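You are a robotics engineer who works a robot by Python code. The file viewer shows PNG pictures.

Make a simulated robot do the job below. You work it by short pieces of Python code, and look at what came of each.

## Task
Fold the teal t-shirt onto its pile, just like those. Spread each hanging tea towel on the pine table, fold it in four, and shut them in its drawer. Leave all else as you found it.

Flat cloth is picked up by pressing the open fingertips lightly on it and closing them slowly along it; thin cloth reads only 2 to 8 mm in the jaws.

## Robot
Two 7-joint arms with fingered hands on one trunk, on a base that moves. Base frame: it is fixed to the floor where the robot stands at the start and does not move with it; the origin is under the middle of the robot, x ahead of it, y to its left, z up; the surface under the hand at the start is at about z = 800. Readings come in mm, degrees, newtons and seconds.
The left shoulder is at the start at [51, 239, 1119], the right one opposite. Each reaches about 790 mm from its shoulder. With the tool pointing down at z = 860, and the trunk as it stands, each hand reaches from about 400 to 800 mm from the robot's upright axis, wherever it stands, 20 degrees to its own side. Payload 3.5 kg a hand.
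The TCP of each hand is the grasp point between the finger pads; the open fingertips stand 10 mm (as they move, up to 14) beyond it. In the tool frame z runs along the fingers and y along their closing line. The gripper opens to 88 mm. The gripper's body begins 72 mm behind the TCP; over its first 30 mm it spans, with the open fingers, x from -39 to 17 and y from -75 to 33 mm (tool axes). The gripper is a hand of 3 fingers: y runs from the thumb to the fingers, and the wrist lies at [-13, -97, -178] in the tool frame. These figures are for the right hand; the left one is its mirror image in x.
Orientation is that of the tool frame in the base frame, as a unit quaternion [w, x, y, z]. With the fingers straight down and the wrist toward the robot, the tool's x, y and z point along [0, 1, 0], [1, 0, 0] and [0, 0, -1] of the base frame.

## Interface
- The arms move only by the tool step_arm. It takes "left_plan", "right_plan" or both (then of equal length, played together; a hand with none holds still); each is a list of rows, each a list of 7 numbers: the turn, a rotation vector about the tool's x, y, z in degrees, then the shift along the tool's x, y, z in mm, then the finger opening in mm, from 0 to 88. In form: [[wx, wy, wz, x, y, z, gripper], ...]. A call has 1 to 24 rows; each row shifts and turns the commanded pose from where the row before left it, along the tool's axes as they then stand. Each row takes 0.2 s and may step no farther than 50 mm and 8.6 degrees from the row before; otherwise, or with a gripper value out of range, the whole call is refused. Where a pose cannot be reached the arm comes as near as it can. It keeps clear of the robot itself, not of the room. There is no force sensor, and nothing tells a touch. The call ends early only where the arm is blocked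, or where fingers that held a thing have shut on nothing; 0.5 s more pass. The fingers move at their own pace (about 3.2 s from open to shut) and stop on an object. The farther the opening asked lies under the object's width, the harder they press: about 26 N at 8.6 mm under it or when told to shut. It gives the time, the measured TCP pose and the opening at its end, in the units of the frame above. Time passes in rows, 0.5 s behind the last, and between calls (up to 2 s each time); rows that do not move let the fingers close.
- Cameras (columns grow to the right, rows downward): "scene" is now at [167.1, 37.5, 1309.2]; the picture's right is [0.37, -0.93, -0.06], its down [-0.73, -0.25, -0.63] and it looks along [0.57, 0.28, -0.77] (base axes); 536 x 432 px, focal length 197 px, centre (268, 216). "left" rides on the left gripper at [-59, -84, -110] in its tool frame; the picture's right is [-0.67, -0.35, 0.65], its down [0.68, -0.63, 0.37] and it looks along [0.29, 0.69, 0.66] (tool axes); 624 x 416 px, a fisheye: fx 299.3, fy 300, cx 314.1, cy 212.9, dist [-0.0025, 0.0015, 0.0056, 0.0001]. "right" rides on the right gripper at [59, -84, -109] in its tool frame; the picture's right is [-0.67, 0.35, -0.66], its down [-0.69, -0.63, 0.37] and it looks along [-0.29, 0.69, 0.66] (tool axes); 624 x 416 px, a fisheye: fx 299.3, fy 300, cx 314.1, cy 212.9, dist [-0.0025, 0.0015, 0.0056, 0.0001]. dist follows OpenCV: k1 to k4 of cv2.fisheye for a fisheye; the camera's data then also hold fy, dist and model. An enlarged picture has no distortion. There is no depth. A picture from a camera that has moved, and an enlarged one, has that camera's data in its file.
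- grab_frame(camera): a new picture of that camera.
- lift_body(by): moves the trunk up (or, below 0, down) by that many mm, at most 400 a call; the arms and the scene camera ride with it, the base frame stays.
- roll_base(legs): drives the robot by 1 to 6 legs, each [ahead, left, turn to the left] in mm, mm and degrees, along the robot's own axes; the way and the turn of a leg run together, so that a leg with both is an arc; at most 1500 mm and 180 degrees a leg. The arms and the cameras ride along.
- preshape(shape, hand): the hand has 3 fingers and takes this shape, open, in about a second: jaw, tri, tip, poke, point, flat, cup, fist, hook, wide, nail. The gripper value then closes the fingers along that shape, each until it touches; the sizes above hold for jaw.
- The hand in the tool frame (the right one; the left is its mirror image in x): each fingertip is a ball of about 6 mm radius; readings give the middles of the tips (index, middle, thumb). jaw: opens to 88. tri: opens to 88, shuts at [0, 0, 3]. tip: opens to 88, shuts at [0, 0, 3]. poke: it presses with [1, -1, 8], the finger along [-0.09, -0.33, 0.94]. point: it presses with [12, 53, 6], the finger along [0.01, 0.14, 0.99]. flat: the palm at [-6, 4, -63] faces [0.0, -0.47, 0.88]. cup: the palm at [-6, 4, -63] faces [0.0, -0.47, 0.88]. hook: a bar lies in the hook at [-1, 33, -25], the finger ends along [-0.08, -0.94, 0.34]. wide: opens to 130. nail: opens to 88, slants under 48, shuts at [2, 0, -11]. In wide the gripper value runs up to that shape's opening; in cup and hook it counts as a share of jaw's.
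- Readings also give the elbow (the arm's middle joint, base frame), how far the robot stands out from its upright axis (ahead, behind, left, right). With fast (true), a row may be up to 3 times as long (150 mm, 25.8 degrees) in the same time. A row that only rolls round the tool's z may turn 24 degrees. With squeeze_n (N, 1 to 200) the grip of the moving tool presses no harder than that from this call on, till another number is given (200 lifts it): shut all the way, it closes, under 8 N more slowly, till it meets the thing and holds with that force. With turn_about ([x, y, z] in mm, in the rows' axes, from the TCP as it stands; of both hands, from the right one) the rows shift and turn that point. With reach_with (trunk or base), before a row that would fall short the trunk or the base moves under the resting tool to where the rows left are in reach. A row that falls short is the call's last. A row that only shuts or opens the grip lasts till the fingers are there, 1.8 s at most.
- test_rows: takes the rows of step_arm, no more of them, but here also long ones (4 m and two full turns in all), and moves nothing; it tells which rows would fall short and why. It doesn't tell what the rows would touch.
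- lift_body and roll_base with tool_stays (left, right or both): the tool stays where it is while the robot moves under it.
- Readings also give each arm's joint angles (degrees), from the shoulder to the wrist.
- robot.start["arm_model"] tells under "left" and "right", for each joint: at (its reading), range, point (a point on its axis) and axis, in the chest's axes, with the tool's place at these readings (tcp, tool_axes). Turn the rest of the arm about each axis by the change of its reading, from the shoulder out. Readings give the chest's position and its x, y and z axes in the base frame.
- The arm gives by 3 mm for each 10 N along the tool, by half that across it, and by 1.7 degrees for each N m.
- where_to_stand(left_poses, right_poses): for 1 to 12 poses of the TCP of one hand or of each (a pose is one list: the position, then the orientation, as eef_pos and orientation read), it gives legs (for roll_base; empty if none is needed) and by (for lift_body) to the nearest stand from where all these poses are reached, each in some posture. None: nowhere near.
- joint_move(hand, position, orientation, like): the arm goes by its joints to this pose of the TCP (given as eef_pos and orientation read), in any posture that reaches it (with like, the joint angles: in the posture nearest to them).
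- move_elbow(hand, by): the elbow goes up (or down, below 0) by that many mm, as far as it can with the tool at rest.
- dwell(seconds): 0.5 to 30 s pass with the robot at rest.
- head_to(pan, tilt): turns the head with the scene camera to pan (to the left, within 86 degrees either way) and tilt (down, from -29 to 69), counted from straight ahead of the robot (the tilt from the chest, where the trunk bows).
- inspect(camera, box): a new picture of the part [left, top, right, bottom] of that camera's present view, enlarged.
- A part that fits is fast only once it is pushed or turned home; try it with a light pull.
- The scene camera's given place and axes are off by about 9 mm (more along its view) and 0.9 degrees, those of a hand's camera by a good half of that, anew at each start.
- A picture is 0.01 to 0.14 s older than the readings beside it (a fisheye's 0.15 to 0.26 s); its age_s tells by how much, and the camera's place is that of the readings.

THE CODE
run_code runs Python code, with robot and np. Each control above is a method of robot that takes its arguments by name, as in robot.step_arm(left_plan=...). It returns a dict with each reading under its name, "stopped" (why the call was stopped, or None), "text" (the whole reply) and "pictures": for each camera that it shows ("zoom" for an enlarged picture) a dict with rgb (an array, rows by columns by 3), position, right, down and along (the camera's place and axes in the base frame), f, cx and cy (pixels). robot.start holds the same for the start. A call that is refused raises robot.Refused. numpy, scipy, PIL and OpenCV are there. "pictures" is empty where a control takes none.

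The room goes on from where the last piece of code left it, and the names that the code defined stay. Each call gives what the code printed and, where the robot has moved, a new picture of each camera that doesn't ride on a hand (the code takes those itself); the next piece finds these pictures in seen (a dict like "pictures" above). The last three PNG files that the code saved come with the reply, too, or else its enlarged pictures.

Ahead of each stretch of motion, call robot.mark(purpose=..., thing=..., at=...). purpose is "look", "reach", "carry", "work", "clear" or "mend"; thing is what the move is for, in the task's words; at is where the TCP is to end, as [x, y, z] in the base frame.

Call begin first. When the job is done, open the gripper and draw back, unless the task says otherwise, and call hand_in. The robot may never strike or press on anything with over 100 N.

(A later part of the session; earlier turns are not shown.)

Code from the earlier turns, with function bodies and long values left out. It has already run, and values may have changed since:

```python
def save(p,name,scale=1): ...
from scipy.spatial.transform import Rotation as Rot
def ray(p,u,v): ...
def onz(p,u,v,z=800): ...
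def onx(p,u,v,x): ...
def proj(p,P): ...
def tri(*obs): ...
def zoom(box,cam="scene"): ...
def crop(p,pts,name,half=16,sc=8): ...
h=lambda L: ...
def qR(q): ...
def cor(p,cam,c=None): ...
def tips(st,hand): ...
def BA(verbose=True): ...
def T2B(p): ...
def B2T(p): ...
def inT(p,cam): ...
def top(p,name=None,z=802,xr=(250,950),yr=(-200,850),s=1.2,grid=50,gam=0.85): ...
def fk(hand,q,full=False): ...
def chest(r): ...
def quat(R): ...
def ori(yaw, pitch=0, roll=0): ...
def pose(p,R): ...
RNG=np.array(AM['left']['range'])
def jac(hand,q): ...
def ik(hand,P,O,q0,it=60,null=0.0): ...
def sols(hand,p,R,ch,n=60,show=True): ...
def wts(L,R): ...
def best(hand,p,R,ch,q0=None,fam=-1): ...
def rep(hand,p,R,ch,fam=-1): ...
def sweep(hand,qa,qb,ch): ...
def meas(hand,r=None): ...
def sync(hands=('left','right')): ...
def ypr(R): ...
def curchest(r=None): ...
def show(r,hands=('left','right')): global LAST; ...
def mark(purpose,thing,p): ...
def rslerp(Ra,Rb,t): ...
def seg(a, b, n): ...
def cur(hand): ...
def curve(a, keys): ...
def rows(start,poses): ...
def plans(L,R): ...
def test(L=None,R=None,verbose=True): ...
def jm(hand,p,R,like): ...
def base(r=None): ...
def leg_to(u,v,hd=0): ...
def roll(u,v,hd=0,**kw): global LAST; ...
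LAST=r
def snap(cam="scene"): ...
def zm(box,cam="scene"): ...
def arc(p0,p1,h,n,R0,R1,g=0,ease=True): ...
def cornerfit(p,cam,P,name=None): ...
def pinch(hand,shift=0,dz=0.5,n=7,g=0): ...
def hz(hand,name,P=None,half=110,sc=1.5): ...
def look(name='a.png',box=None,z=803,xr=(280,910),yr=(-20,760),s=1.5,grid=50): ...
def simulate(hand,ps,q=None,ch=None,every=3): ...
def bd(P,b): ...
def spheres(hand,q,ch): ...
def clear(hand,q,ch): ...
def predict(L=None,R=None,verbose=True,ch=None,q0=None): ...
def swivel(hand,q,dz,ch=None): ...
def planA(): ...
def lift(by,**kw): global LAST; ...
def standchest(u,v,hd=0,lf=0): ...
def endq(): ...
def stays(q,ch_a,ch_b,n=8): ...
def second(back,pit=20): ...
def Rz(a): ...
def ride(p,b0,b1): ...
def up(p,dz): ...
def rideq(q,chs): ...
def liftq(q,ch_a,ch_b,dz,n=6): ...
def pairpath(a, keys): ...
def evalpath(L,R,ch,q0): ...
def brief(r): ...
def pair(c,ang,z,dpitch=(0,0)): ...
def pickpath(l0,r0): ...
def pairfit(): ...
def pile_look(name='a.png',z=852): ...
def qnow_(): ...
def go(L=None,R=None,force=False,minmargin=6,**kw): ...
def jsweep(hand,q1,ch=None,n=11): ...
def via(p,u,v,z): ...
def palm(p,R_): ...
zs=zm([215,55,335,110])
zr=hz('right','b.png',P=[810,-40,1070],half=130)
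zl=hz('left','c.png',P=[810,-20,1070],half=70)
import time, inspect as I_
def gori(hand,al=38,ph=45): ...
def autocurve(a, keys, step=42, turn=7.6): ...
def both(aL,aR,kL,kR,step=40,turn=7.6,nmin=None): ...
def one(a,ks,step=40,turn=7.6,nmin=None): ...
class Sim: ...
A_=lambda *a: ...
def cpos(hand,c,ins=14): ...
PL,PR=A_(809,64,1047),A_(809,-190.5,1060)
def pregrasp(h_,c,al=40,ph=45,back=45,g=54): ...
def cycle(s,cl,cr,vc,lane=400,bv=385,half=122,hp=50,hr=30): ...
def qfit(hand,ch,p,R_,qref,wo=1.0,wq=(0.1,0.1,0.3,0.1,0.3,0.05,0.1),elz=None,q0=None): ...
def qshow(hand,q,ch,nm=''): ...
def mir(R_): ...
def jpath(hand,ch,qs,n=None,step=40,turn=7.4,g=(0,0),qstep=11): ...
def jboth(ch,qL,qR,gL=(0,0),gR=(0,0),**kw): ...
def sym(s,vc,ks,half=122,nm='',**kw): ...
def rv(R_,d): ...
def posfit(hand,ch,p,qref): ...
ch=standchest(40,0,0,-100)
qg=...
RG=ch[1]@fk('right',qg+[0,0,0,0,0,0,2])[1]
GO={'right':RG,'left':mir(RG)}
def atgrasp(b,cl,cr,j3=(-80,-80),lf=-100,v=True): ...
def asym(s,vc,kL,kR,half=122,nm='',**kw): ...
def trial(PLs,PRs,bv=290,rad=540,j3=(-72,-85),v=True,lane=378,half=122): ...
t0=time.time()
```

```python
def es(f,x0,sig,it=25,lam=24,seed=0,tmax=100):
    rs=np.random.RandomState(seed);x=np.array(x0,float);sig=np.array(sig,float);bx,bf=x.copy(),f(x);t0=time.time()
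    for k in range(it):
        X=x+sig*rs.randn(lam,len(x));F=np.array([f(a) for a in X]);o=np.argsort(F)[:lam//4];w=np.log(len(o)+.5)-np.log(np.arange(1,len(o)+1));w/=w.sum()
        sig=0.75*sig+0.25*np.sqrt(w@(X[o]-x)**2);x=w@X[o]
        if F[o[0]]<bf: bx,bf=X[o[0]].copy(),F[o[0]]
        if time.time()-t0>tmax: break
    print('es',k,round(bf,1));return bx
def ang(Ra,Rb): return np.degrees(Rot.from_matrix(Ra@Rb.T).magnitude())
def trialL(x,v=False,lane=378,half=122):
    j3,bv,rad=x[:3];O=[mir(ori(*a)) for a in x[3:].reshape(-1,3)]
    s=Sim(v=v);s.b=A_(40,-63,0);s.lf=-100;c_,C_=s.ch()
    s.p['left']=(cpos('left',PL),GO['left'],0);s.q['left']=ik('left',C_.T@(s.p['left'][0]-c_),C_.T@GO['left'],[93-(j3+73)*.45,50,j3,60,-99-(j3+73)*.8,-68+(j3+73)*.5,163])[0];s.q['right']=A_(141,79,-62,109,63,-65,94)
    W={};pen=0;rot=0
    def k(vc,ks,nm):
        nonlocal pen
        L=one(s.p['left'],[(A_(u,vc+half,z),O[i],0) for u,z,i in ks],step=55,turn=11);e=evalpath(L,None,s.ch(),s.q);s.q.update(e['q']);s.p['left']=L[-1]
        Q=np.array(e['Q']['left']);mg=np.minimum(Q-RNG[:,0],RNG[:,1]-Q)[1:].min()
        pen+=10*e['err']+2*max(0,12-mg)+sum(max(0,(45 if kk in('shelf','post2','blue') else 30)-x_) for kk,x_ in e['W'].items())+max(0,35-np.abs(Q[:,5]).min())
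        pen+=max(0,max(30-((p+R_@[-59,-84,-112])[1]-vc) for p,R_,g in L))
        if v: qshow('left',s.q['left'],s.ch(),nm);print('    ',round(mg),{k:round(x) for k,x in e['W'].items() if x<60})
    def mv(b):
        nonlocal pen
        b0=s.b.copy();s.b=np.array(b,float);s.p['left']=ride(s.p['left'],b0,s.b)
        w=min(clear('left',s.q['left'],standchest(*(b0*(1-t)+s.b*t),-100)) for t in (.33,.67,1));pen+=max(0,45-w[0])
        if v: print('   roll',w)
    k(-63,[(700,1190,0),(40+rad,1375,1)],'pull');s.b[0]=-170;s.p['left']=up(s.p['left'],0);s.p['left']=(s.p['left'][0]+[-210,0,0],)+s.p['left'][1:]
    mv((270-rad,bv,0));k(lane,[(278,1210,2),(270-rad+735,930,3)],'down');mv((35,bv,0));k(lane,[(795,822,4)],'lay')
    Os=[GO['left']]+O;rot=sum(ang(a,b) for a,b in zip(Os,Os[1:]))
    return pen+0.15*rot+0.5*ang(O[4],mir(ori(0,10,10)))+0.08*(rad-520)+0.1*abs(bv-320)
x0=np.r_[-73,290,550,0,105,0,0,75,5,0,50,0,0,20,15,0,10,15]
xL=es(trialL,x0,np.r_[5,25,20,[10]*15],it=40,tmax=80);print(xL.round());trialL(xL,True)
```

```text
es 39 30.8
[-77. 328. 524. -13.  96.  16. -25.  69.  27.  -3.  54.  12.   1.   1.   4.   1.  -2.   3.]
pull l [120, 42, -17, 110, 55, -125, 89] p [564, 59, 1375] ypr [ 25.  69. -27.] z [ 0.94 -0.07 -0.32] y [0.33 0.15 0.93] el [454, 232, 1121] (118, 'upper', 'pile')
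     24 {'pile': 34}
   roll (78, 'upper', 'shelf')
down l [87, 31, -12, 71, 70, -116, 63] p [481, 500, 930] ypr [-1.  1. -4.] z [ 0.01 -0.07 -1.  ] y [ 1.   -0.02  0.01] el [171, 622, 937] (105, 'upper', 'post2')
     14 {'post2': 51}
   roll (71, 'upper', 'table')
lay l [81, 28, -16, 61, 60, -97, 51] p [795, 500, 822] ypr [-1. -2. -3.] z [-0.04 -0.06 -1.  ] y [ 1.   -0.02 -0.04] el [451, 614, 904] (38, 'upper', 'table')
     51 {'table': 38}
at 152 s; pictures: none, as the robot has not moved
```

```python
def evalone(h_,path,ch,q):
    return evalpath(path if h_=='left' else None,path if h_=='right' else None,ch,{h_:q})
def plen(a,path): 
    P=[a]+list(path);return sum(np.linalg.norm(np.array(b[0])-c[0]) for b,c in zip(P,P[1:])),sum(ang(b[1],c[1]) for b,c in zip(P,P[1:]))
def steer(h_,s,goal,qgoal,extra=None,nk=2,it=25,tmax=40,wj=1.0,cl=35):
    # Cartesian path from s to goal whose min-norm tracking ends near qgoal
    ch=s.ch();c,C=ch;q0=s.q[h_];a=s.p[h_];ts=np.arange(1,nk+1)/(nk+1)
    mid=[fk(h_,q0*(1-t)+np.array(qgoal)*t) for t in ts]
    def keys(x):
        x=x.reshape(nk,6);return [(np.array(a[0])*(1-t)+goal[0]*t+d[:3],rv(C@m[1],d[3:]),a[2]*(1-t)+goal[2]*t) for t,m,d in zip(ts,mid,x)]+[goal]
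    def f(x,v=False):
        P=one(a,keys(x),step=50,turn=10);e=evalone(h_,P,ch,q0);Q=np.array(e['Q'][h_]);mg=np.minimum(Q-RNG[:,0],RNG[:,1]-Q)[:-2].min() if len(Q)>2 else 99;l,r=plen(a,P)
        pen=10*e['err']+2*max(0,13-mg)+sum(max(0,cl-x_) for x_ in e['W'].values())+wj*np.abs(Q[-1]-qgoal).max()+max(0,24-np.abs(Q[:,5]).min())+0.04*l+0.12*r+max(0,e['dq']-26)+(extra(P) if extra else 0)
        if v: print(h_,brief(e),'len',round(l),'rot',round(r),'end',Q[-1].round().astype(int).tolist(),'min|j6|',np.abs(Q[:,5]).min().round())
        return pen
    x=es(f,np.zeros(6*nk),np.tile([25,25,25,10,10,10],nk),it=it,tmax=tmax);f(x,True);return keys(x)
def pregrasp(h_,c,back=45,g=52): return (cpos(h_,c)+[3,0,0]-GO[h_][:,2]*back,GO[h_],g)
def qgrasp(h_,p,ch,j3):
    q=qfit(h_,ch,p[0],p[1],[100,48,j3,55,-86,-75,155],wo=3,wq=(.02,.02,.5,.02,.02,.02,.02));return ik(h_,ch[1].T@(p[0]-ch[0]),ch[1].T@p[1],q)[0]
s=Sim();s.body((40,-63,0),nm='roll');s.body(lf=-100,stay=('left','right'),nm='lift')
notowel=lambda P:sum(max(0,p[0][0]-778) for p in P)+sum(max(0,925-p[0][2]) for p in P)
KA={}
for h_,c,j3 in (('left',PL,-80),('right',PR,-85)):
    g_=pregrasp(h_,c);qg_=qgrasp(h_,g_,s.ch(),j3);qshow(h_,qg_,s.ch());KA[h_]=steer(h_,s,g_,qg_,notowel)
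    print([(k[0].round().tolist(),ypr(k[1]).round().tolist()) for k in KA[h_]])
s.keys(KA['left'],KA['right'],'approach')
```

```text
roll: err 0.0 margin 23 dq 0 clear (149, 'cam', 'pile') aa 999 | l [25, 73, -2, 107, 100, -63, 10] el [198, 455, 1037] | r [81, 72, -81, 121, 24, -26, 81] el [326, -528, 1135]
lift: err 0.0 margin 10 dq 0 clear (146, 'upper', 'pile') aa 999 | l [21, 90, 21, 112, 117, -69, 19] el [218, 472, 1000] | r [112, 87, -84, 134, 53, -32, 73] el [335, -542, 1097]
 l [92, 57, -80, 73, -89, -73, 156] p [774, 65, 1042] ypr [-131.   36.  121.] z [ 0.84 -0.34  0.42] y [-0.54 -0.61  0.59] el [432, 331, 988] (17, 'fore', 'pile')
es 24 50.9
left {'err': np.float64(0.0), 'margin': 16, 'dq': 21, 'clear': ('pile', 17)} len 368 rot 149 end [92, 57, -80, 73, -89, -73, 156] min|j6| 54.0
[([663.0, 227.0, 990.0], [-18.0, 33.0, 12.0]), ([733.0, 78.0, 1082.0], [2.0, 49.0, 26.0]), ([774.0, 65.0, 1042.0], [-131.0, 36.0, 121.0])]
 r [96, 58, -85, 74, -85, -74, 156] p [774, -192, 1055] ypr [ 131.   36. -121.] z [0.84 0.34 0.42] y [-0.54  0.61  0.59] el [434, -458, 1005] (116, 'cam', 'table')
es 24 22.5
right {'err': np.float64(0.0), 'margin': 16, 'dq': 19, 'clear': ('table', 72)} len 234 rot 109 end [96, 58, -85, 74, -85, -74, 156] min|j6| 37.0
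[([664.0, -163.0, 1000.0], [39.0, 34.0, -15.0]), ([687.0, -159.0, 1008.0], [93.0, 49.0, -95.0]), ([774.0, -192.0, 1055.0], [131.0, 36.0, -121.0])]
approach[24]: err 0.0 margin 15 dq 14 clear (16, 'pile') aa 132 | l [92, 58, -80, 73, -89, -73, 156] el [432, 330, 988] | r [97, 58, -87, 74, -83, -75, 156] el [435, -457, 1008]
at 152 s; pictures: none, as the robot has not moved
```

```python
mark('reach','purple tea towel',pregrasp('right',PR)[0])
roll(40,-63,0)
lift(-100,tool_stays='both');LF=-100
show(robot.head_to(pan=0,tilt=25))
s=Sim();print(standchest(*base(),LF)[0],curchest()[0])
L,R=s.keys(KA['left'],KA['right'],'approach')
test(L,R)
```

```text
t 153.2 stopped None | base [ 39. -66.] 0.0 chest [  65.  -63. 1118.] tilt 10.3
  left [577.3 282.1 960.2] ypr [-30.4  15.    0. ] open 30.0 elbow [ 197.  457. 1038.] q [25, 74, -3, 107, 100, -63, 11] ('err', array([0., 0., 0.]))
  right [ 573.  -157.1  949.6] ypr [44.7 29.9 -0.1] open 87.6 elbow [ 319. -528. 1138.] q [82, 73, -81, 121, 24, -25, 81] ('err', array([0., 0., 0.]))
t 155.4 stopped None | base [ 39. -66.] 0.0 chest [ 110.  -62. 1008.] tilt 19.2
  left [576.5 282.1 961.5] ypr [-30.4  15.    0. ] open 30.0 elbow [218. 472. 999.] q [24, 90, 19, 112, 117, -71, 20] ('err', array([0., 0., 0.]))
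  right [ 571.9 -156.8  950.4] ypr [44.8 30.  -0.2] open 87.6 elbow [ 324. -540. 1101.] q [113, 87, -86, 133, 54, -31, 72] ('err', array([0., 0., 0.]))
[-97.0, 358.0]
t 156.6 stopped None | base [ 39. -66.] 0.0 chest [ 110.  -63. 1008.] tilt 19.2
  left [576.9 282.1 960.8] ypr [-30.4  15.    0. ] open 30.0 elbow [218. 472. 999.] q [24, 89, 19, 112, 117, -71, 20] ('err', array([ 0.4,  0.1, -0.7]))
  right [ 572.4 -156.7  949.6] ypr [44.7 29.9 -0.2] open 87.6 elbow [ 324. -540. 1100.] q [113, 87, -86, 133, 54, -31, 72] ('err', array([ 0.5,  0.1, -0.8]))
[ 115.10834617  -65.59289031 1007.        ] [ 109.89497762  -62.51834845 1007.6       ]
approach[24]: err 0.0 margin 15 dq 14 clear (16, 'pile') aa 132 | l [91, 57, -79, 72, -90, -73, 157] el [430, 329, 986] | r [98, 58, -88, 73, -82, -75, 156] el [435, -458, 1009]
left rows 24 max step 30.0 max turn 7.3
right rows 24 max step 34.4 max turn 7.4
every row is in reach
at 157 s; pictures: scene
```

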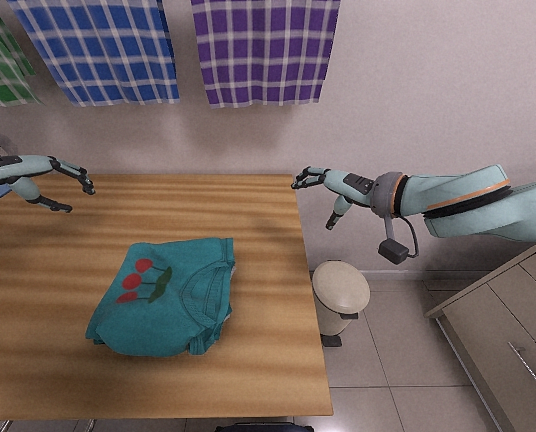

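```python
def gochk(L,R,cuts,tol=14,**kw):
    P,n=plans(L,R);e=evalpath(L,R,curchest(),qnow_());i0=0
    for i1 in list(cuts)+[n]:
        go(P['left'][i0:i1] if L else None,P['right'][i0:i1] if R else None,quiet=i1<n,**kw)
        d={h_:np.round(qnow_()[h_]-e['Q'][h_][i1-1]).astype(int).tolist() for h_ in P};print('row',i1,'dev',d);i0=i1
        if i1<n and max(np.abs(x).max() for x in d.values())>tol: show(LAST);raise RuntimeError('posture off, paused at row %d'%i1)
gochk(L,R,[15],minmargin=5)
zL=hz('left','a.png',PL,70);zR=hz('right','b.png',PR,70)
zS=zm([170,50,360,170]);save(zS,'c.png',1.5)
```

```text
row 15 dev {'left': [-1, 0, 2, 1, 0, 0, -2], 'right': [1, 1, 0, 1, 1, 0, -1]}
t 163.1 stopped None | base [ 39. -66.] 0.0 chest [ 112.  -63. 1006.] tilt 19.5
  left [ 774.5   67.7 1041.1] ypr [-131.    35.8  121. ] open 53.0 elbow [425. 333. 984.] q [91, 58, -78, 73, -91, -71, 156] ('err', array([ 0.4,  2.3, -1.1]))
  right [ 775.3 -191.  1055.1] ypr [ 131.5   35.9 -120.9] open 51.6 elbow [ 428. -454. 1006.] q [97, 58, -85, 72, -85, -74, 157] ('err', array([ 1.2,  0.8, -0.1]))
  >> ["left joints allow a turn about the tool's z of: [80.0, -20.0]", "right joints allow a turn about the tool's z of: [20.0, -80.0]"]
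row 24 dev {'left': [0, 1, 1, 2, -1, 2, -1], 'right': [0, 1, 1, 1, -1, 1, 0]}
at 163 s; pictures: scene, a.png, b.png, c.png
```

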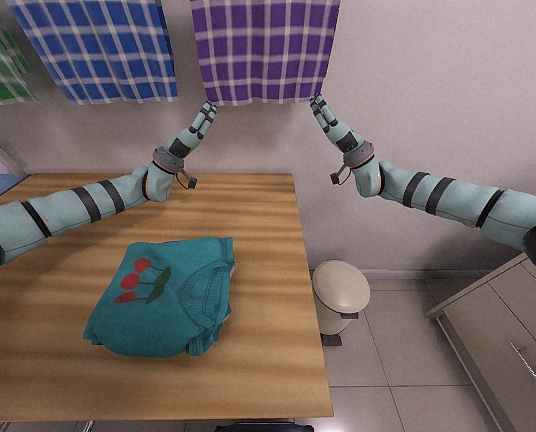

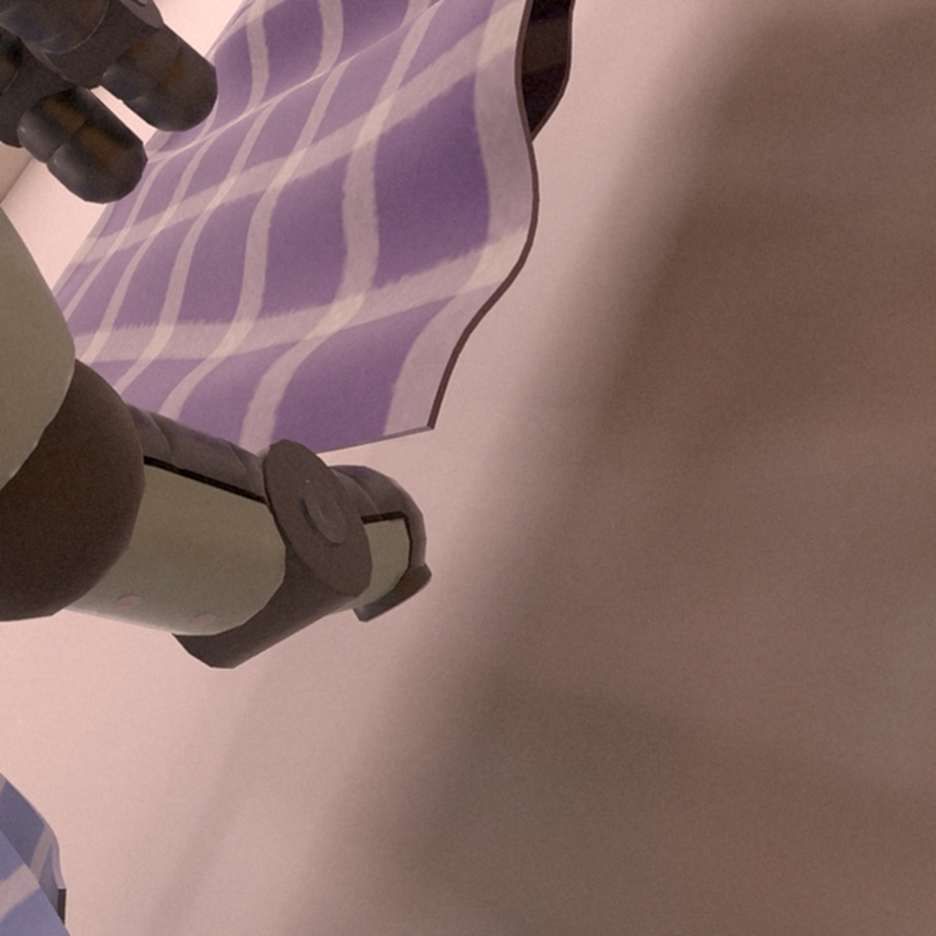

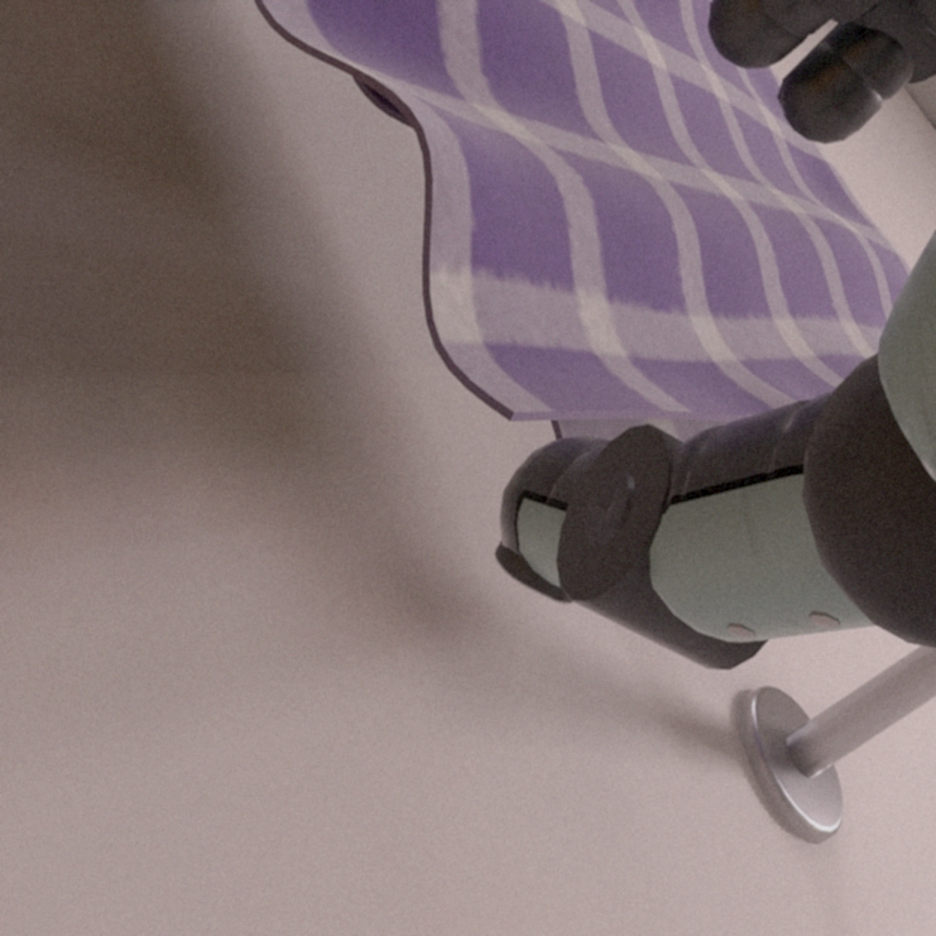

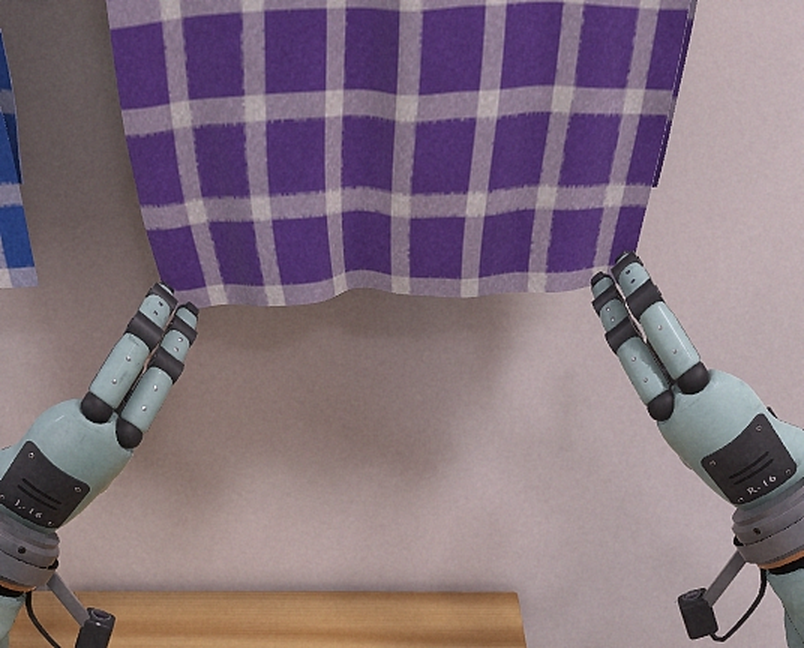

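```python
print(tri((zs,158/2,554/2),(zr,202/1.5,468/1.5),(zl,417/1.5,560/1.5),(zL,433/1.5,428/1.5)))
print(tri((zs,904/2,517/2),(zl,750/1.5,19/1.5),(zR,511/1.5,417/1.5)))
print('stripe1 L',tri((zs,237/2,542/2),(zL,520/1.5,255/1.5),(zS,222/1.5,305/1.5)))
print('stripe1 R',tri((zs,856/2,513/2),(zR,429/1.5,305/1.5)))
print(proj(zL,PL)*1.5,proj(zR,PR)*1.5)
```

```text
(array([ 809.5,   64.1, 1047.2]), [1.1, 2.2, 0.9, 0.5])
(array([ 809.4, -190.7, 1060.1]), [0.5, 0.5, 0.2])
stripe1 L (array([ 812.1,   35.8, 1048.7]), [1.1, 0.6, 1.7])
stripe1 R (array([ 812. , -174.2, 1059.4]), [0.5, 0.5])
[428.0493542  422.78643147] [511.04102121 411.59491082]
at 163 s; pictures: none, as the robot has not moved
```

```python
gl=cpos('left',PL)+[5,0,0];gr=cpos('right',PR)+[5,0,0]
mark('reach','purple tea towel',gr)
L=seg(cur('left'),(gl,GO['left'],46),3)+[(gl,GO['left'],0)];R=seg(cur('right'),(gr,GO['right'],46),3)+[(gr,GO['right'],0)]
go(L,R,minmargin=5)
zL=hz('left','a.png',None,70);zR=hz('right','b.png',None,70)
zS=zm([170,50,360,170]);save(zS,'c.png',1.5)
```

```text
t 167.7 stopped None | base [ 39. -66.] 0.0 chest [ 113.  -63. 1006.] tilt 19.5
  left [ 815.2   51.2 1060.2] ypr [-131.3   35.8  121.1] open 0.0 elbow [449. 289. 988.] q [96, 49, -78, 57, -94, -71, 165] ('err', array([ 1.2,  1.2, -0.8]))
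  right [ 815.6 -176.5 1073.3] ypr [ 131.5   35.9 -120.9] open 0.0 elbow [ 449. -412. 1007.] q [101, 49, -85, 57, -88, -74, 165] ('err', array([ 1.6,  0. , -0.7]))
  >> ["left joints allow a turn about the tool's z of: [140.0, -10.0]", "right joints allow a turn about the tool's z of: [10.0, -90.0]"]
at 168 s; pictures: scene, a.png, b.png, c.png
```

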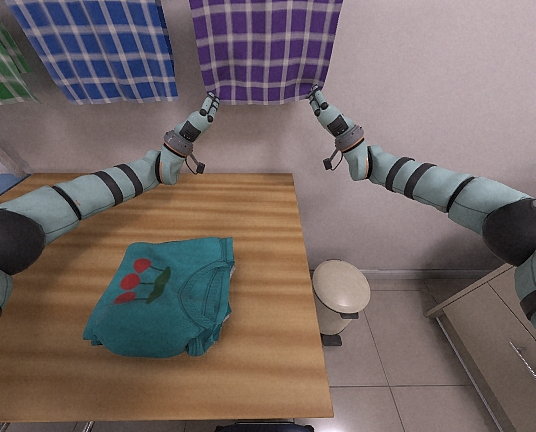

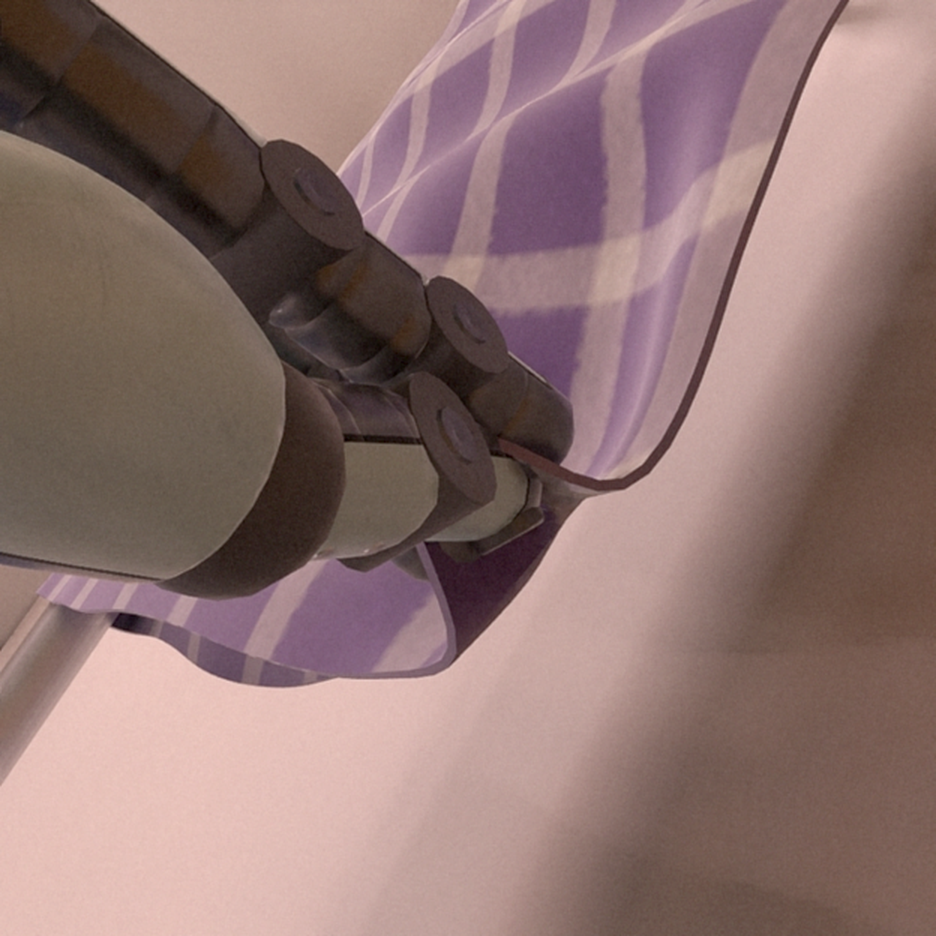

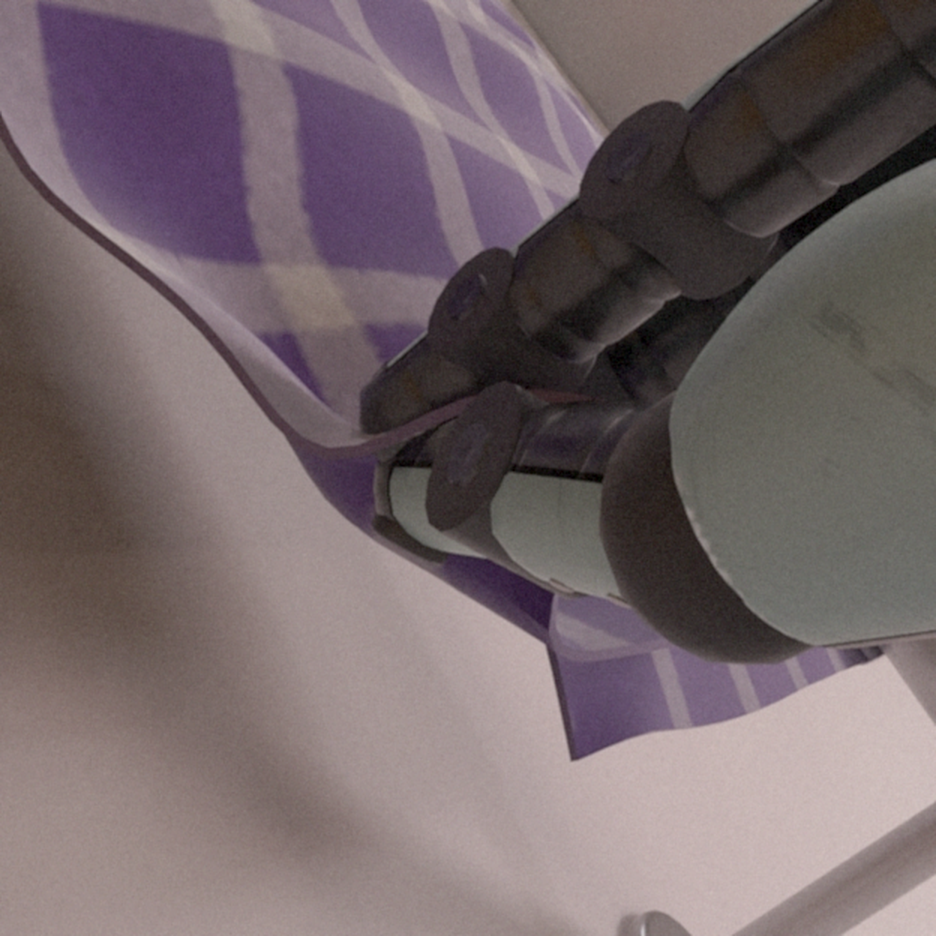

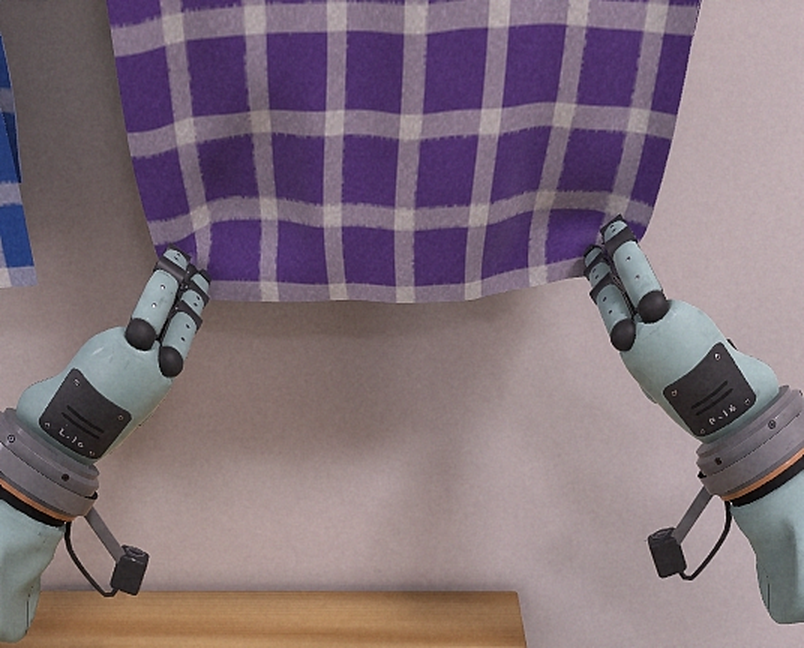

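```python
HALF=116;LANE=378
def carry(h_,x,s0,bv,rad,vc,pullk,v=False,lane=LANE,backu=-170):
    sg=1 if h_=='left' else -1;O=[(mir(ori(*a)) if h_=='left' else ori(*a)) for a in np.reshape(x,(-1,3))]
    s=Sim(s0);pen=0
    def k(ks,nm):
        nonlocal pen
        P=one(s.p[h_],[(A_(u,c_+sg*HALF,z),O[i],0) for u,c_,z,i in ks],step=55,turn=11);e=evalone(h_,P,s.ch(),s.q[h_]);s.q.update(e['q']);s.p[h_]=P[-1]
        Q=np.array(e['Q'][h_]);M=np.minimum(Q-RNG[:,0],RNG[:,1]-Q)[1:].min(0)
        pen+=10*e['err']+2*np.maximum(0,A_(15,15,15,12,20,28,10)-M).sum()+sum(max(0,(45 if kk in('shelf','post2','blue','pile') else 35)-x_) for kk,x_ in e['W'].items())+max(0,35-np.abs(Q[:,5]).min())
        cs=np.interp(np.arange(len(P)),[0,len(P)-1],[P[0][0][1],P[-1][0][1]])
        pen+=max(0,max(35-(HALF+sg*(R_@[-59*sg,-84,-112])[1]) for p,R_,g in P))
        if v: qshow(h_,s.q[h_],s.ch(),nm);print('    ',M.round(),{k:round(x) for k,x in e['W'].items() if x<60})
    def mv(b):
        nonlocal pen
        b0=s.b.copy();s.b=np.array(b,float);s.p[h_]=ride(s.p[h_],b0,s.b)
        w=min(clear(h_,s.q[h_],standchest(*(b0*(1-t)+s.b*t),s.lf)) for t in (.33,.67,1));pen+=max(0,45-w[0])
        if v: print('   roll',w)
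    k(pullk,'pull');b=s.b.copy();b[0]=backu;s.p[h_]=ride(s.p[h_],s.b,b);s.b=b
    mv((270-rad,bv,0));k([(278,lane,1210,2),(270-rad+735,lane,930,3)],'down');mv((35,bv,0));k([(790,lane,822,4)],'lay')
    Os=[GO[h_]]+O;rot=sum(ang(a,b) for a,b in zip(Os,Os[1:]));Re=ori(0,3,10)
    return pen+0.15*rot+0.6*ang(O[4],mir(Re) if h_=='left' else Re)
s0=Sim(v=False);vc=-63;RAD=545;BV=320
pk=[(700,vc,1190,0),(39+RAD,vc,1375,1)]
xl=es(lambda x:carry('left',x,s0,BV,RAD,vc,pk),xL[3:],[8]*15,it=40,tmax=50);carry('left',xl,s0,BV,RAD,vc,pk,True);print(xl.round())
xr=es(lambda x:carry('right',x,s0,BV,RAD,vc,pk),[0,100,20,0,70,22,10,50,25,0,15,15,0,3,10],[6]*15,it=25,tmax=40);carry('right',xr,s0,BV,RAD,vc,pk,True);print(xr.round())
```

```text
es 39 40.8
pull l [120, 41, -22, 106, 47, -122, 83] p [584, 53, 1375] ypr [ 19.  72. -15.] z [ 0.95  0.06 -0.3 ] y [0.3  0.1  0.95] el [454, 223, 1121] (118, 'upper', 'pile')
     [50. 64. 82. 26. 93. 42. 32.] {'pile': 32}
   roll (92, 'upper', 'shelf')
down l [86, 33, -14, 72, 71, -114, 67] p [460, 494, 930] ypr [ 2.  1. -7.] z [ 0.02 -0.12 -0.99] y [1.   0.04 0.02] el [147, 624, 937] (101, 'upper', 'post2')
     [ 65.  56. 133.  14.  88.  28.  78.] {'post2': 53}
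   roll (71, 'upper', 'table')
lay l [80, 30, -15, 61, 65, -97, 56] p [790, 494, 822] ypr [  2.  -4. -10.] z [-0.07 -0.18 -0.98] y [ 1.    0.03 -0.08] el [448, 617, 902] (36, 'upper', 'table')
     [ 90.  53. 132.  59.  99.  67. 116.] {'table': 36}
[-15.  96.  17. -19.  72.  15.  -6.  60.   8.  -2.   1.   7.  -2.  -4.  10.]
es 24 20.7
pull r [143, 74, -62, 106, 68, -74, 90] p [584, -179, 1375] ypr [ 8. 68.  8.] z [ 0.89  0.27 -0.38] y [0.38 0.05 0.92] el [339, -480, 1198] (255, 'upper', 'table')
     [27. 71. 68. 28. 95. 90. 24.] {}
   roll (353, 'upper', 'table')
down r [110, 53, -83, 92, 50, -58, 106] p [460, 262, 930] ypr [ 2. 29. 13.] z [ 0.46  0.25 -0.85] y [0.88 0.03 0.48] el [136, -35, 1060] (71, 'palm', 'pile')
     [30. 75. 64. 17. 97. 72. 48.] {}
   roll (71, 'palm', 'pile')
lay r [110, 39, -89, 64, 86, -56, 79] p [790, 262, 822] ypr [ 0.  3. 10.] z [ 0.06  0.17 -0.98] y [1.   0.   0.06] el [470, 33, 1035] (75, 'upper', 'pile')
     [ 59.  62.  58.  62.  78. 108.  82.] {}
[ 5. 70. 11.  8. 68.  8. -0. 55. 15.  2. 29. 13.  0.  3. 10.]
at 168 s; pictures: none, as the robot has not moved
```

```python
OL=[mir(ori(*a)) for a in xl.reshape(-1,3)];OR=[ori(*a) for a in xr.reshape(-1,3)]
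def kk(ks): return [(A_(u,c_+HALF,z),OL[i],0) for u,c_,z,i in ks],[(A_(u,c_-HALF,z),OR[i],0) for u,c_,z,i in ks]
s=Sim();L,R=s.keys(*kk(pk),'pull')
mark('carry','purple tea towel',R[-1][0])
gochk(L,R,[],minmargin=5)
p1=snap();save(p1,'a.png',1.5)
roll(-205,-66,0)
p2=snap();save(p2,'b.png',1.5);save(snap('right'),'c.png',1.5)
```

```text
pull[16]: err 0.0 margin 12 dq 14 clear (26, 'pile') aa 90 | l [120, 42, -23, 106, 48, -122, 84] el [452, 228, 1124] | r [144, 75, -63, 106, 68, -74, 90] el [337, -481, 1199]
t 172.4 stopped None | base [ 39. -66.] 0.0 chest [ 112.  -63. 1005.] tilt 19.5
  left [ 583.7   55.1 1374.9] ypr [ 19.3  71.8 -15. ] open 0.0 elbow [ 440.  239. 1133.] q [123, 45, -26, 105, 50, -121, 87] ('err', array([-0.3,  2.1, -0.1]))
  right [ 584.2 -178.1 1375.3] ypr [ 8.3 67.7  7.7] open 0.0 elbow [ 320. -479. 1205.] q [148, 76, -68, 105, 68, -71, 90] ('err', array([0.2, 0.9, 0.3]))
  >> ["left joints allow a turn about the tool's z of: [300.0, -70.0]", "right joints allow a turn about the tool's z of: [70.0, -160.0]"]
row 16 dev {'left': [2, 3, -3, 0, 3, 0, 3], 'right': [3, 1, -4, 0, 0, 2, 0]}
t 175.1 stopped None | base [-206.  -64.] -0.2 chest [-132.  -63. 1005.] tilt 19.5
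  left [ 340.5   55.9 1374.5] ypr [ 19.3  71.8 -15. ] open 0.0 elbow [ 196.  241. 1133.] q [123, 45, -26, 105, 50, -121, 87] ('err', array([0., 0., 0.]))
  right [ 341.5 -177.2 1375. ] ypr [ 8.2 67.7  7.9] open 0.0 elbow [  77. -478. 1205.] q [148, 76, -68, 105, 68, -70, 90] ('err', array([0., 0., 0.]))
at 176 s; pictures: scene, a.png, b.png, c.png
```

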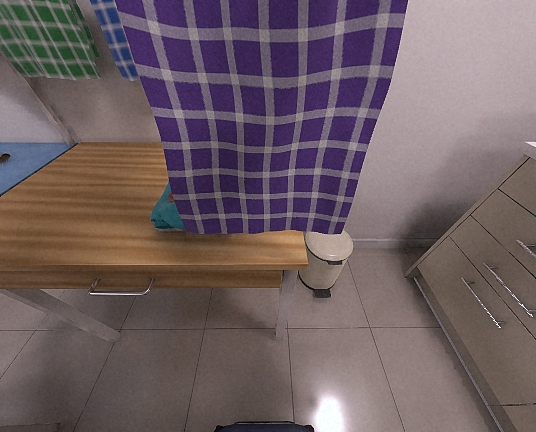

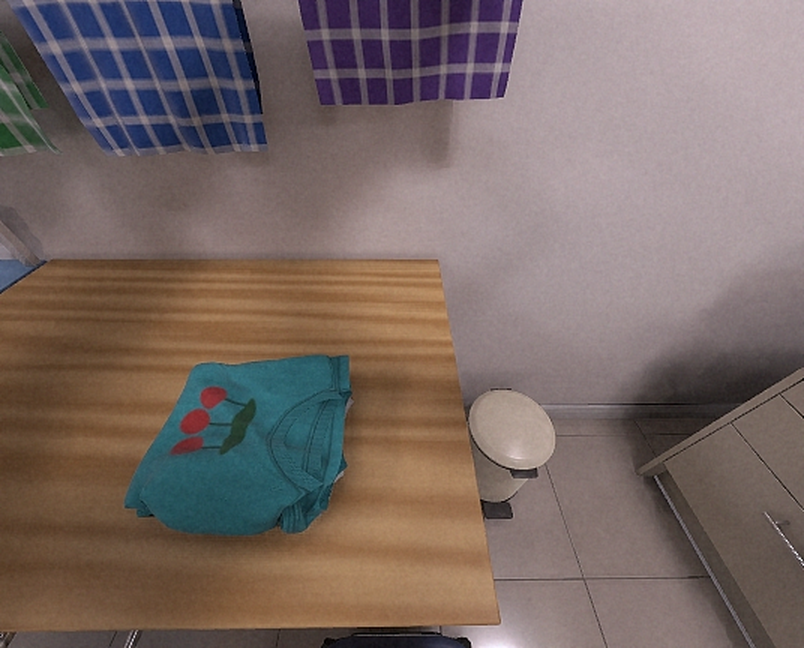

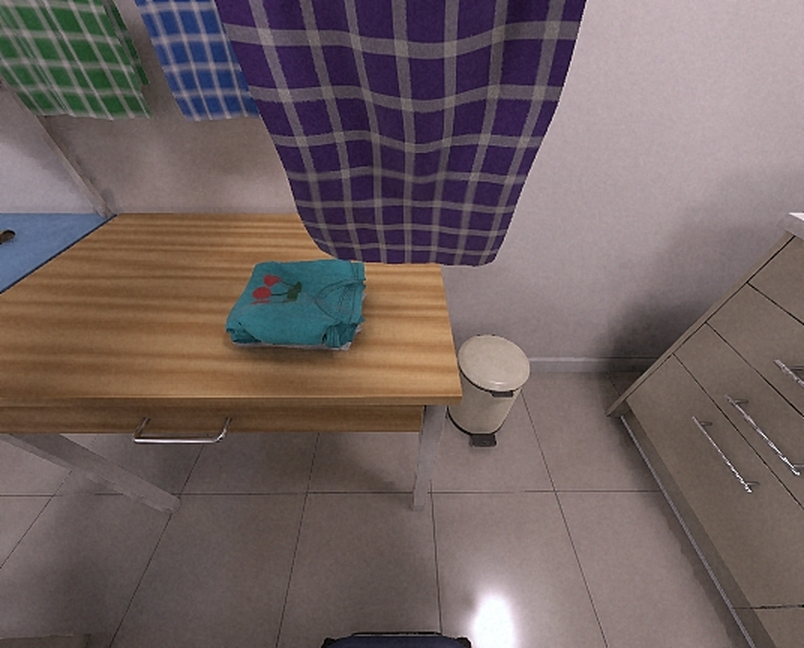

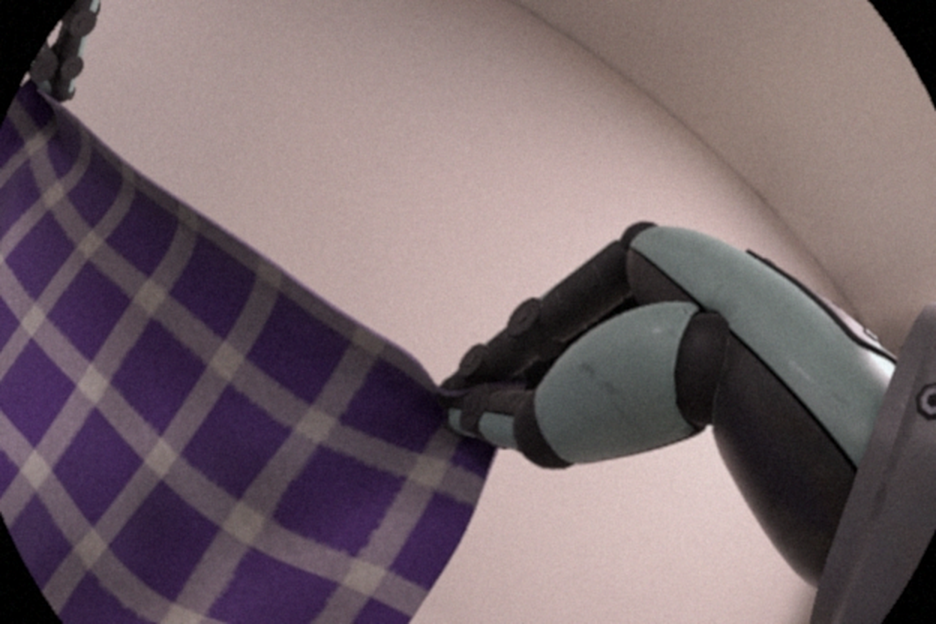

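```python
p=snap();save(p,'a.png',2)
pp=inT(seen['scene'],'scene')
print(onx(pp,184,232,350),onx(pp,345,233,350),'floor thing',onz(pp,60,424,0),onz(pp,60,424,100))
print([l for l in LAST['text'].split('\n') if 'stands out' in l])
save(snap('left'),'b.png',1.5)
```

```text
[350.         122.05421628 844.07819836] [ 350.         -252.99780881  840.07210644] floor thing [ 20.16672329 789.98867981   0.        ] [ 23.04228882 718.13147648 100.        ]
['stands out: [560.0, 260.0, 370.0, 480.0]']
at 178 s; pictures: a.png, b.png
```

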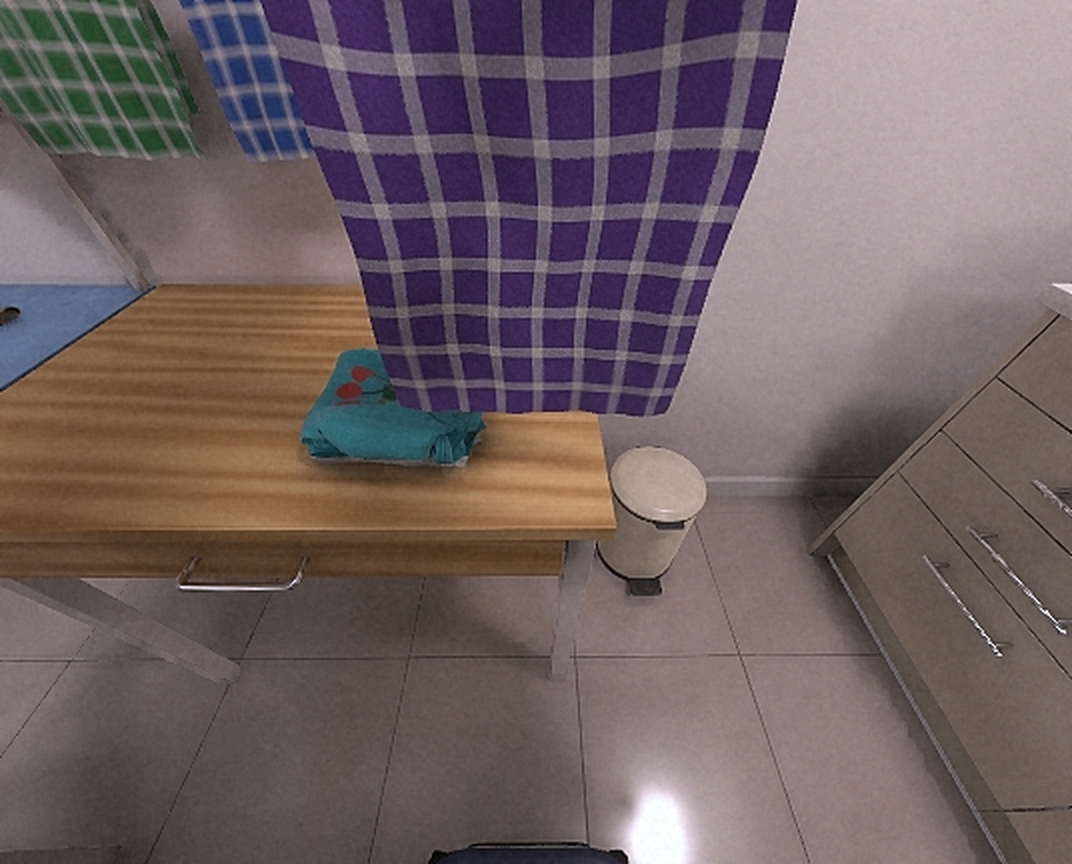

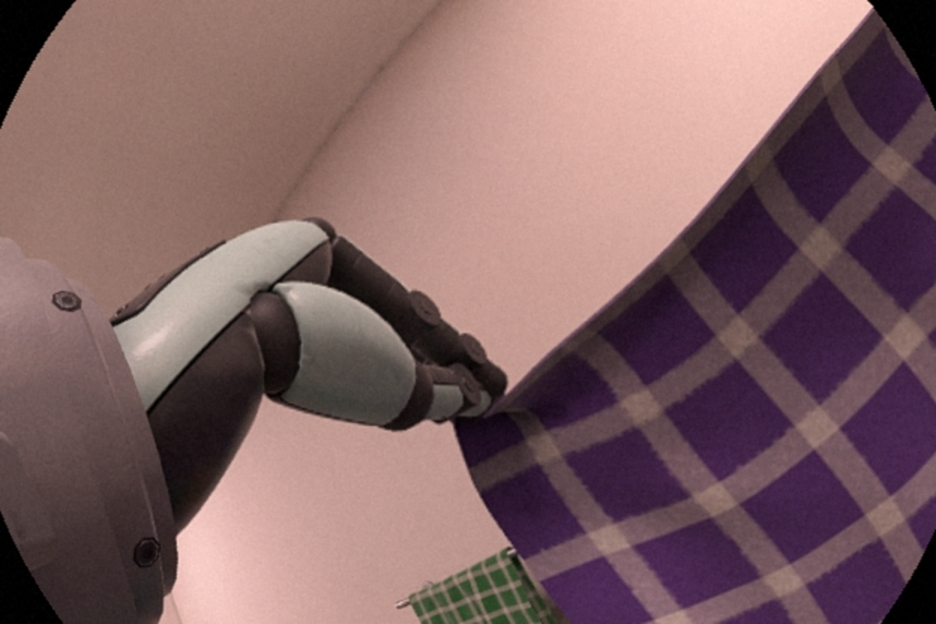

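```python
for u in (300,330,350,380):
    a,b=onx(p,397/2,405/2,u),onx(p,668/2,413/2,u);print(u,a.round(),b.round(),np.linalg.norm(a-b).round())
s=Sim();s.body((-283,BV,0),nm='side')
mark('carry','purple tea towel',[262,262,1375])
roll(-283,BV,0)
s=Sim();bu=base()[0]
L,R=s.keys(*kk([(262,LANE,1210,2),(bu+735,LANE,930,3)]),'down');print(s.e['W']);print(np.round([p_[0] for p_ in L]).astype(int).tolist())
save(snap(),'a.png',1.5)
```

```text
300 [300.  43. 979.] [ 300. -183.  970.] 227.0
330 [330.  57. 953.] [ 330. -197.  943.] 254.0
350 [350.  66. 935.] [ 350. -206.  924.] 273.0
380 [380.  80. 909.] [ 380. -220.  897.] 301.0
side: err 0.0 margin 23 dq 0 clear (74, 'upper', 'shelf') aa 999 | l [122, 45, -26, 106, 50, -121, 87] el [124, 626, 1131] | r [147, 75, -68, 106, 67, -71, 91] el [7, -95, 1206]
t 180.8 stopped None | base [-282.  322.] 0.3 chest [-209.  321. 1005.] tilt 19.5
  left [ 263.1  441.1 1374.7] ypr [ 19.2  71.8 -14.7] open 0.0 elbow [ 118.  628. 1133.] q [123, 45, -26, 105, 50, -121, 87] ('err', array([0., 0., 0.]))
  right [ 265.   207.8 1374.8] ypr [ 8.2 67.7  8.1] open 0.0 elbow [   2.  -92. 1205.] q [148, 76, -68, 105, 68, -71, 90] ('err', array([0., 0., 0.]))
down[14]: err 0.0 margin 12 dq 16 clear (21, 'post2') aa 92 | l [87, 37, -20, 72, 74, -110, 68] el [138, 639, 950] | r [114, 54, -89, 93, 49, -55, 109] el [128, -31, 1075]
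{'table': np.float64(146.77540370383144), 'pile': np.float64(71.14316671872646), 'shelf': np.float64(47.263453084532514), 'blue': np.float64(68.10651801862423), 'wall': np.float64(456.761524624113), 'post': np.float64(482.79105927719615), 'rail': np.float64(429.11642289963373), 'handle': np.float64(217.26726835716647), 'post2': np.float64(21.353197651856632), 'white': np.float64(110.2865780856713)}
[[263, 456, 1341], [262, 470, 1308], [262, 482, 1275], [262, 491, 1242], [262, 494, 1210], [265, 494, 1178], [274, 494, 1146], [288, 494, 1115], [307, 494, 1083], [330, 494, 1052], [357, 494, 1021], [387, 494, 990], [419, 494, 960], [453, 494, 930]]
at 181 s; pictures: scene, a.png
```

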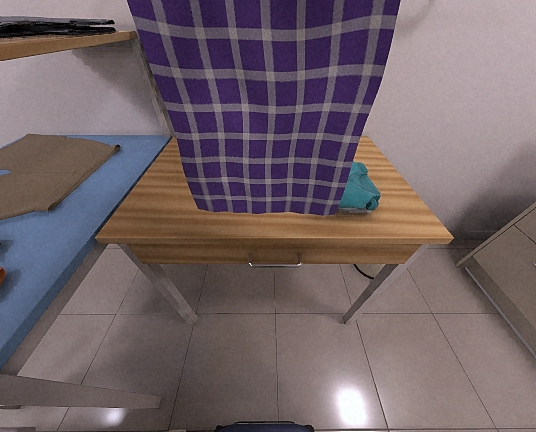

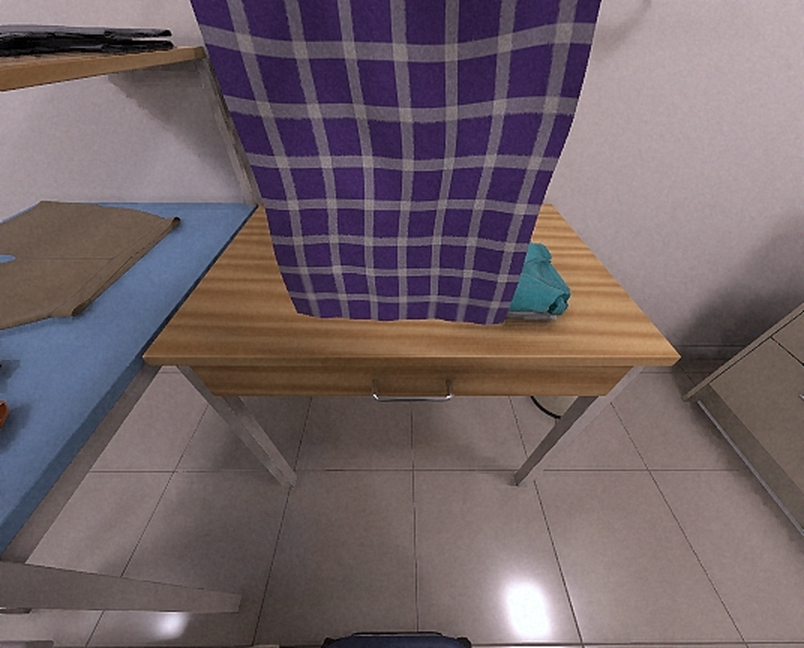

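```python
L,R=Sim().keys(*kk([(268,LANE,1215,2),(bu+735,LANE,930,3)]),'down')
mark('work','purple tea towel',R[-1][0])
gochk(L,R,[5],tol=7)
save(snap(),'a.png',1.5)
s=Sim();s.body((35,BV,0),nm='fwd')
```

```text
down[14]: err 0.0 margin 14 dq 16 clear (22, 'post2') aa 92 | l [88, 37, -21, 72, 75, -109, 69] el [138, 641, 951] | r [113, 54, -88, 93, 49, -56, 109] el [128, -32, 1074]
row 5 dev {'left': [1, 0, -1, 0, 0, -1, 1], 'right': [-1, 0, 1, 0, 0, 0, -1]}
t 186.0 stopped None | base [-282.  322.] 0.3 chest [-209.  323. 1005.] tilt 19.5
  left [454.  496.2 929.9] ypr [ 2.4  1.2 -7. ] open 0.0 elbow [134. 646. 956.] q [89, 38, -23, 72, 76, -109, 69] ('err', array([ 1. ,  2.2, -0.1]))
  right [453.6 263.2 930. ] ypr [ 1.8 28.6 13.2] open 0.0 elbow [ 121.  -28. 1076.] q [114, 54, -88, 92, 50, -56, 108] ('err', array([0.5, 1.2, 0. ]))
  >> ["left joints allow a turn about the tool's z of: [70.0, -70.0]", "right joints allow a turn about the tool's z of: [110.0, -110.0]"]
row 14 dev {'left': [0, 1, -1, 1, 1, 0, 1], 'right': [0, 1, 0, 1, 0, 0, 0]}
fwd: err 0.0 margin 51 dq 0 clear (71, 'palm', 'pile') aa 999 | l [88, 38, -23, 72, 76, -108, 69] el [456, 641, 955] | r [113, 54, -88, 93, 49, -56, 109] el [443, -36, 1074]
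at 186 s; pictures: scene, a.png
```

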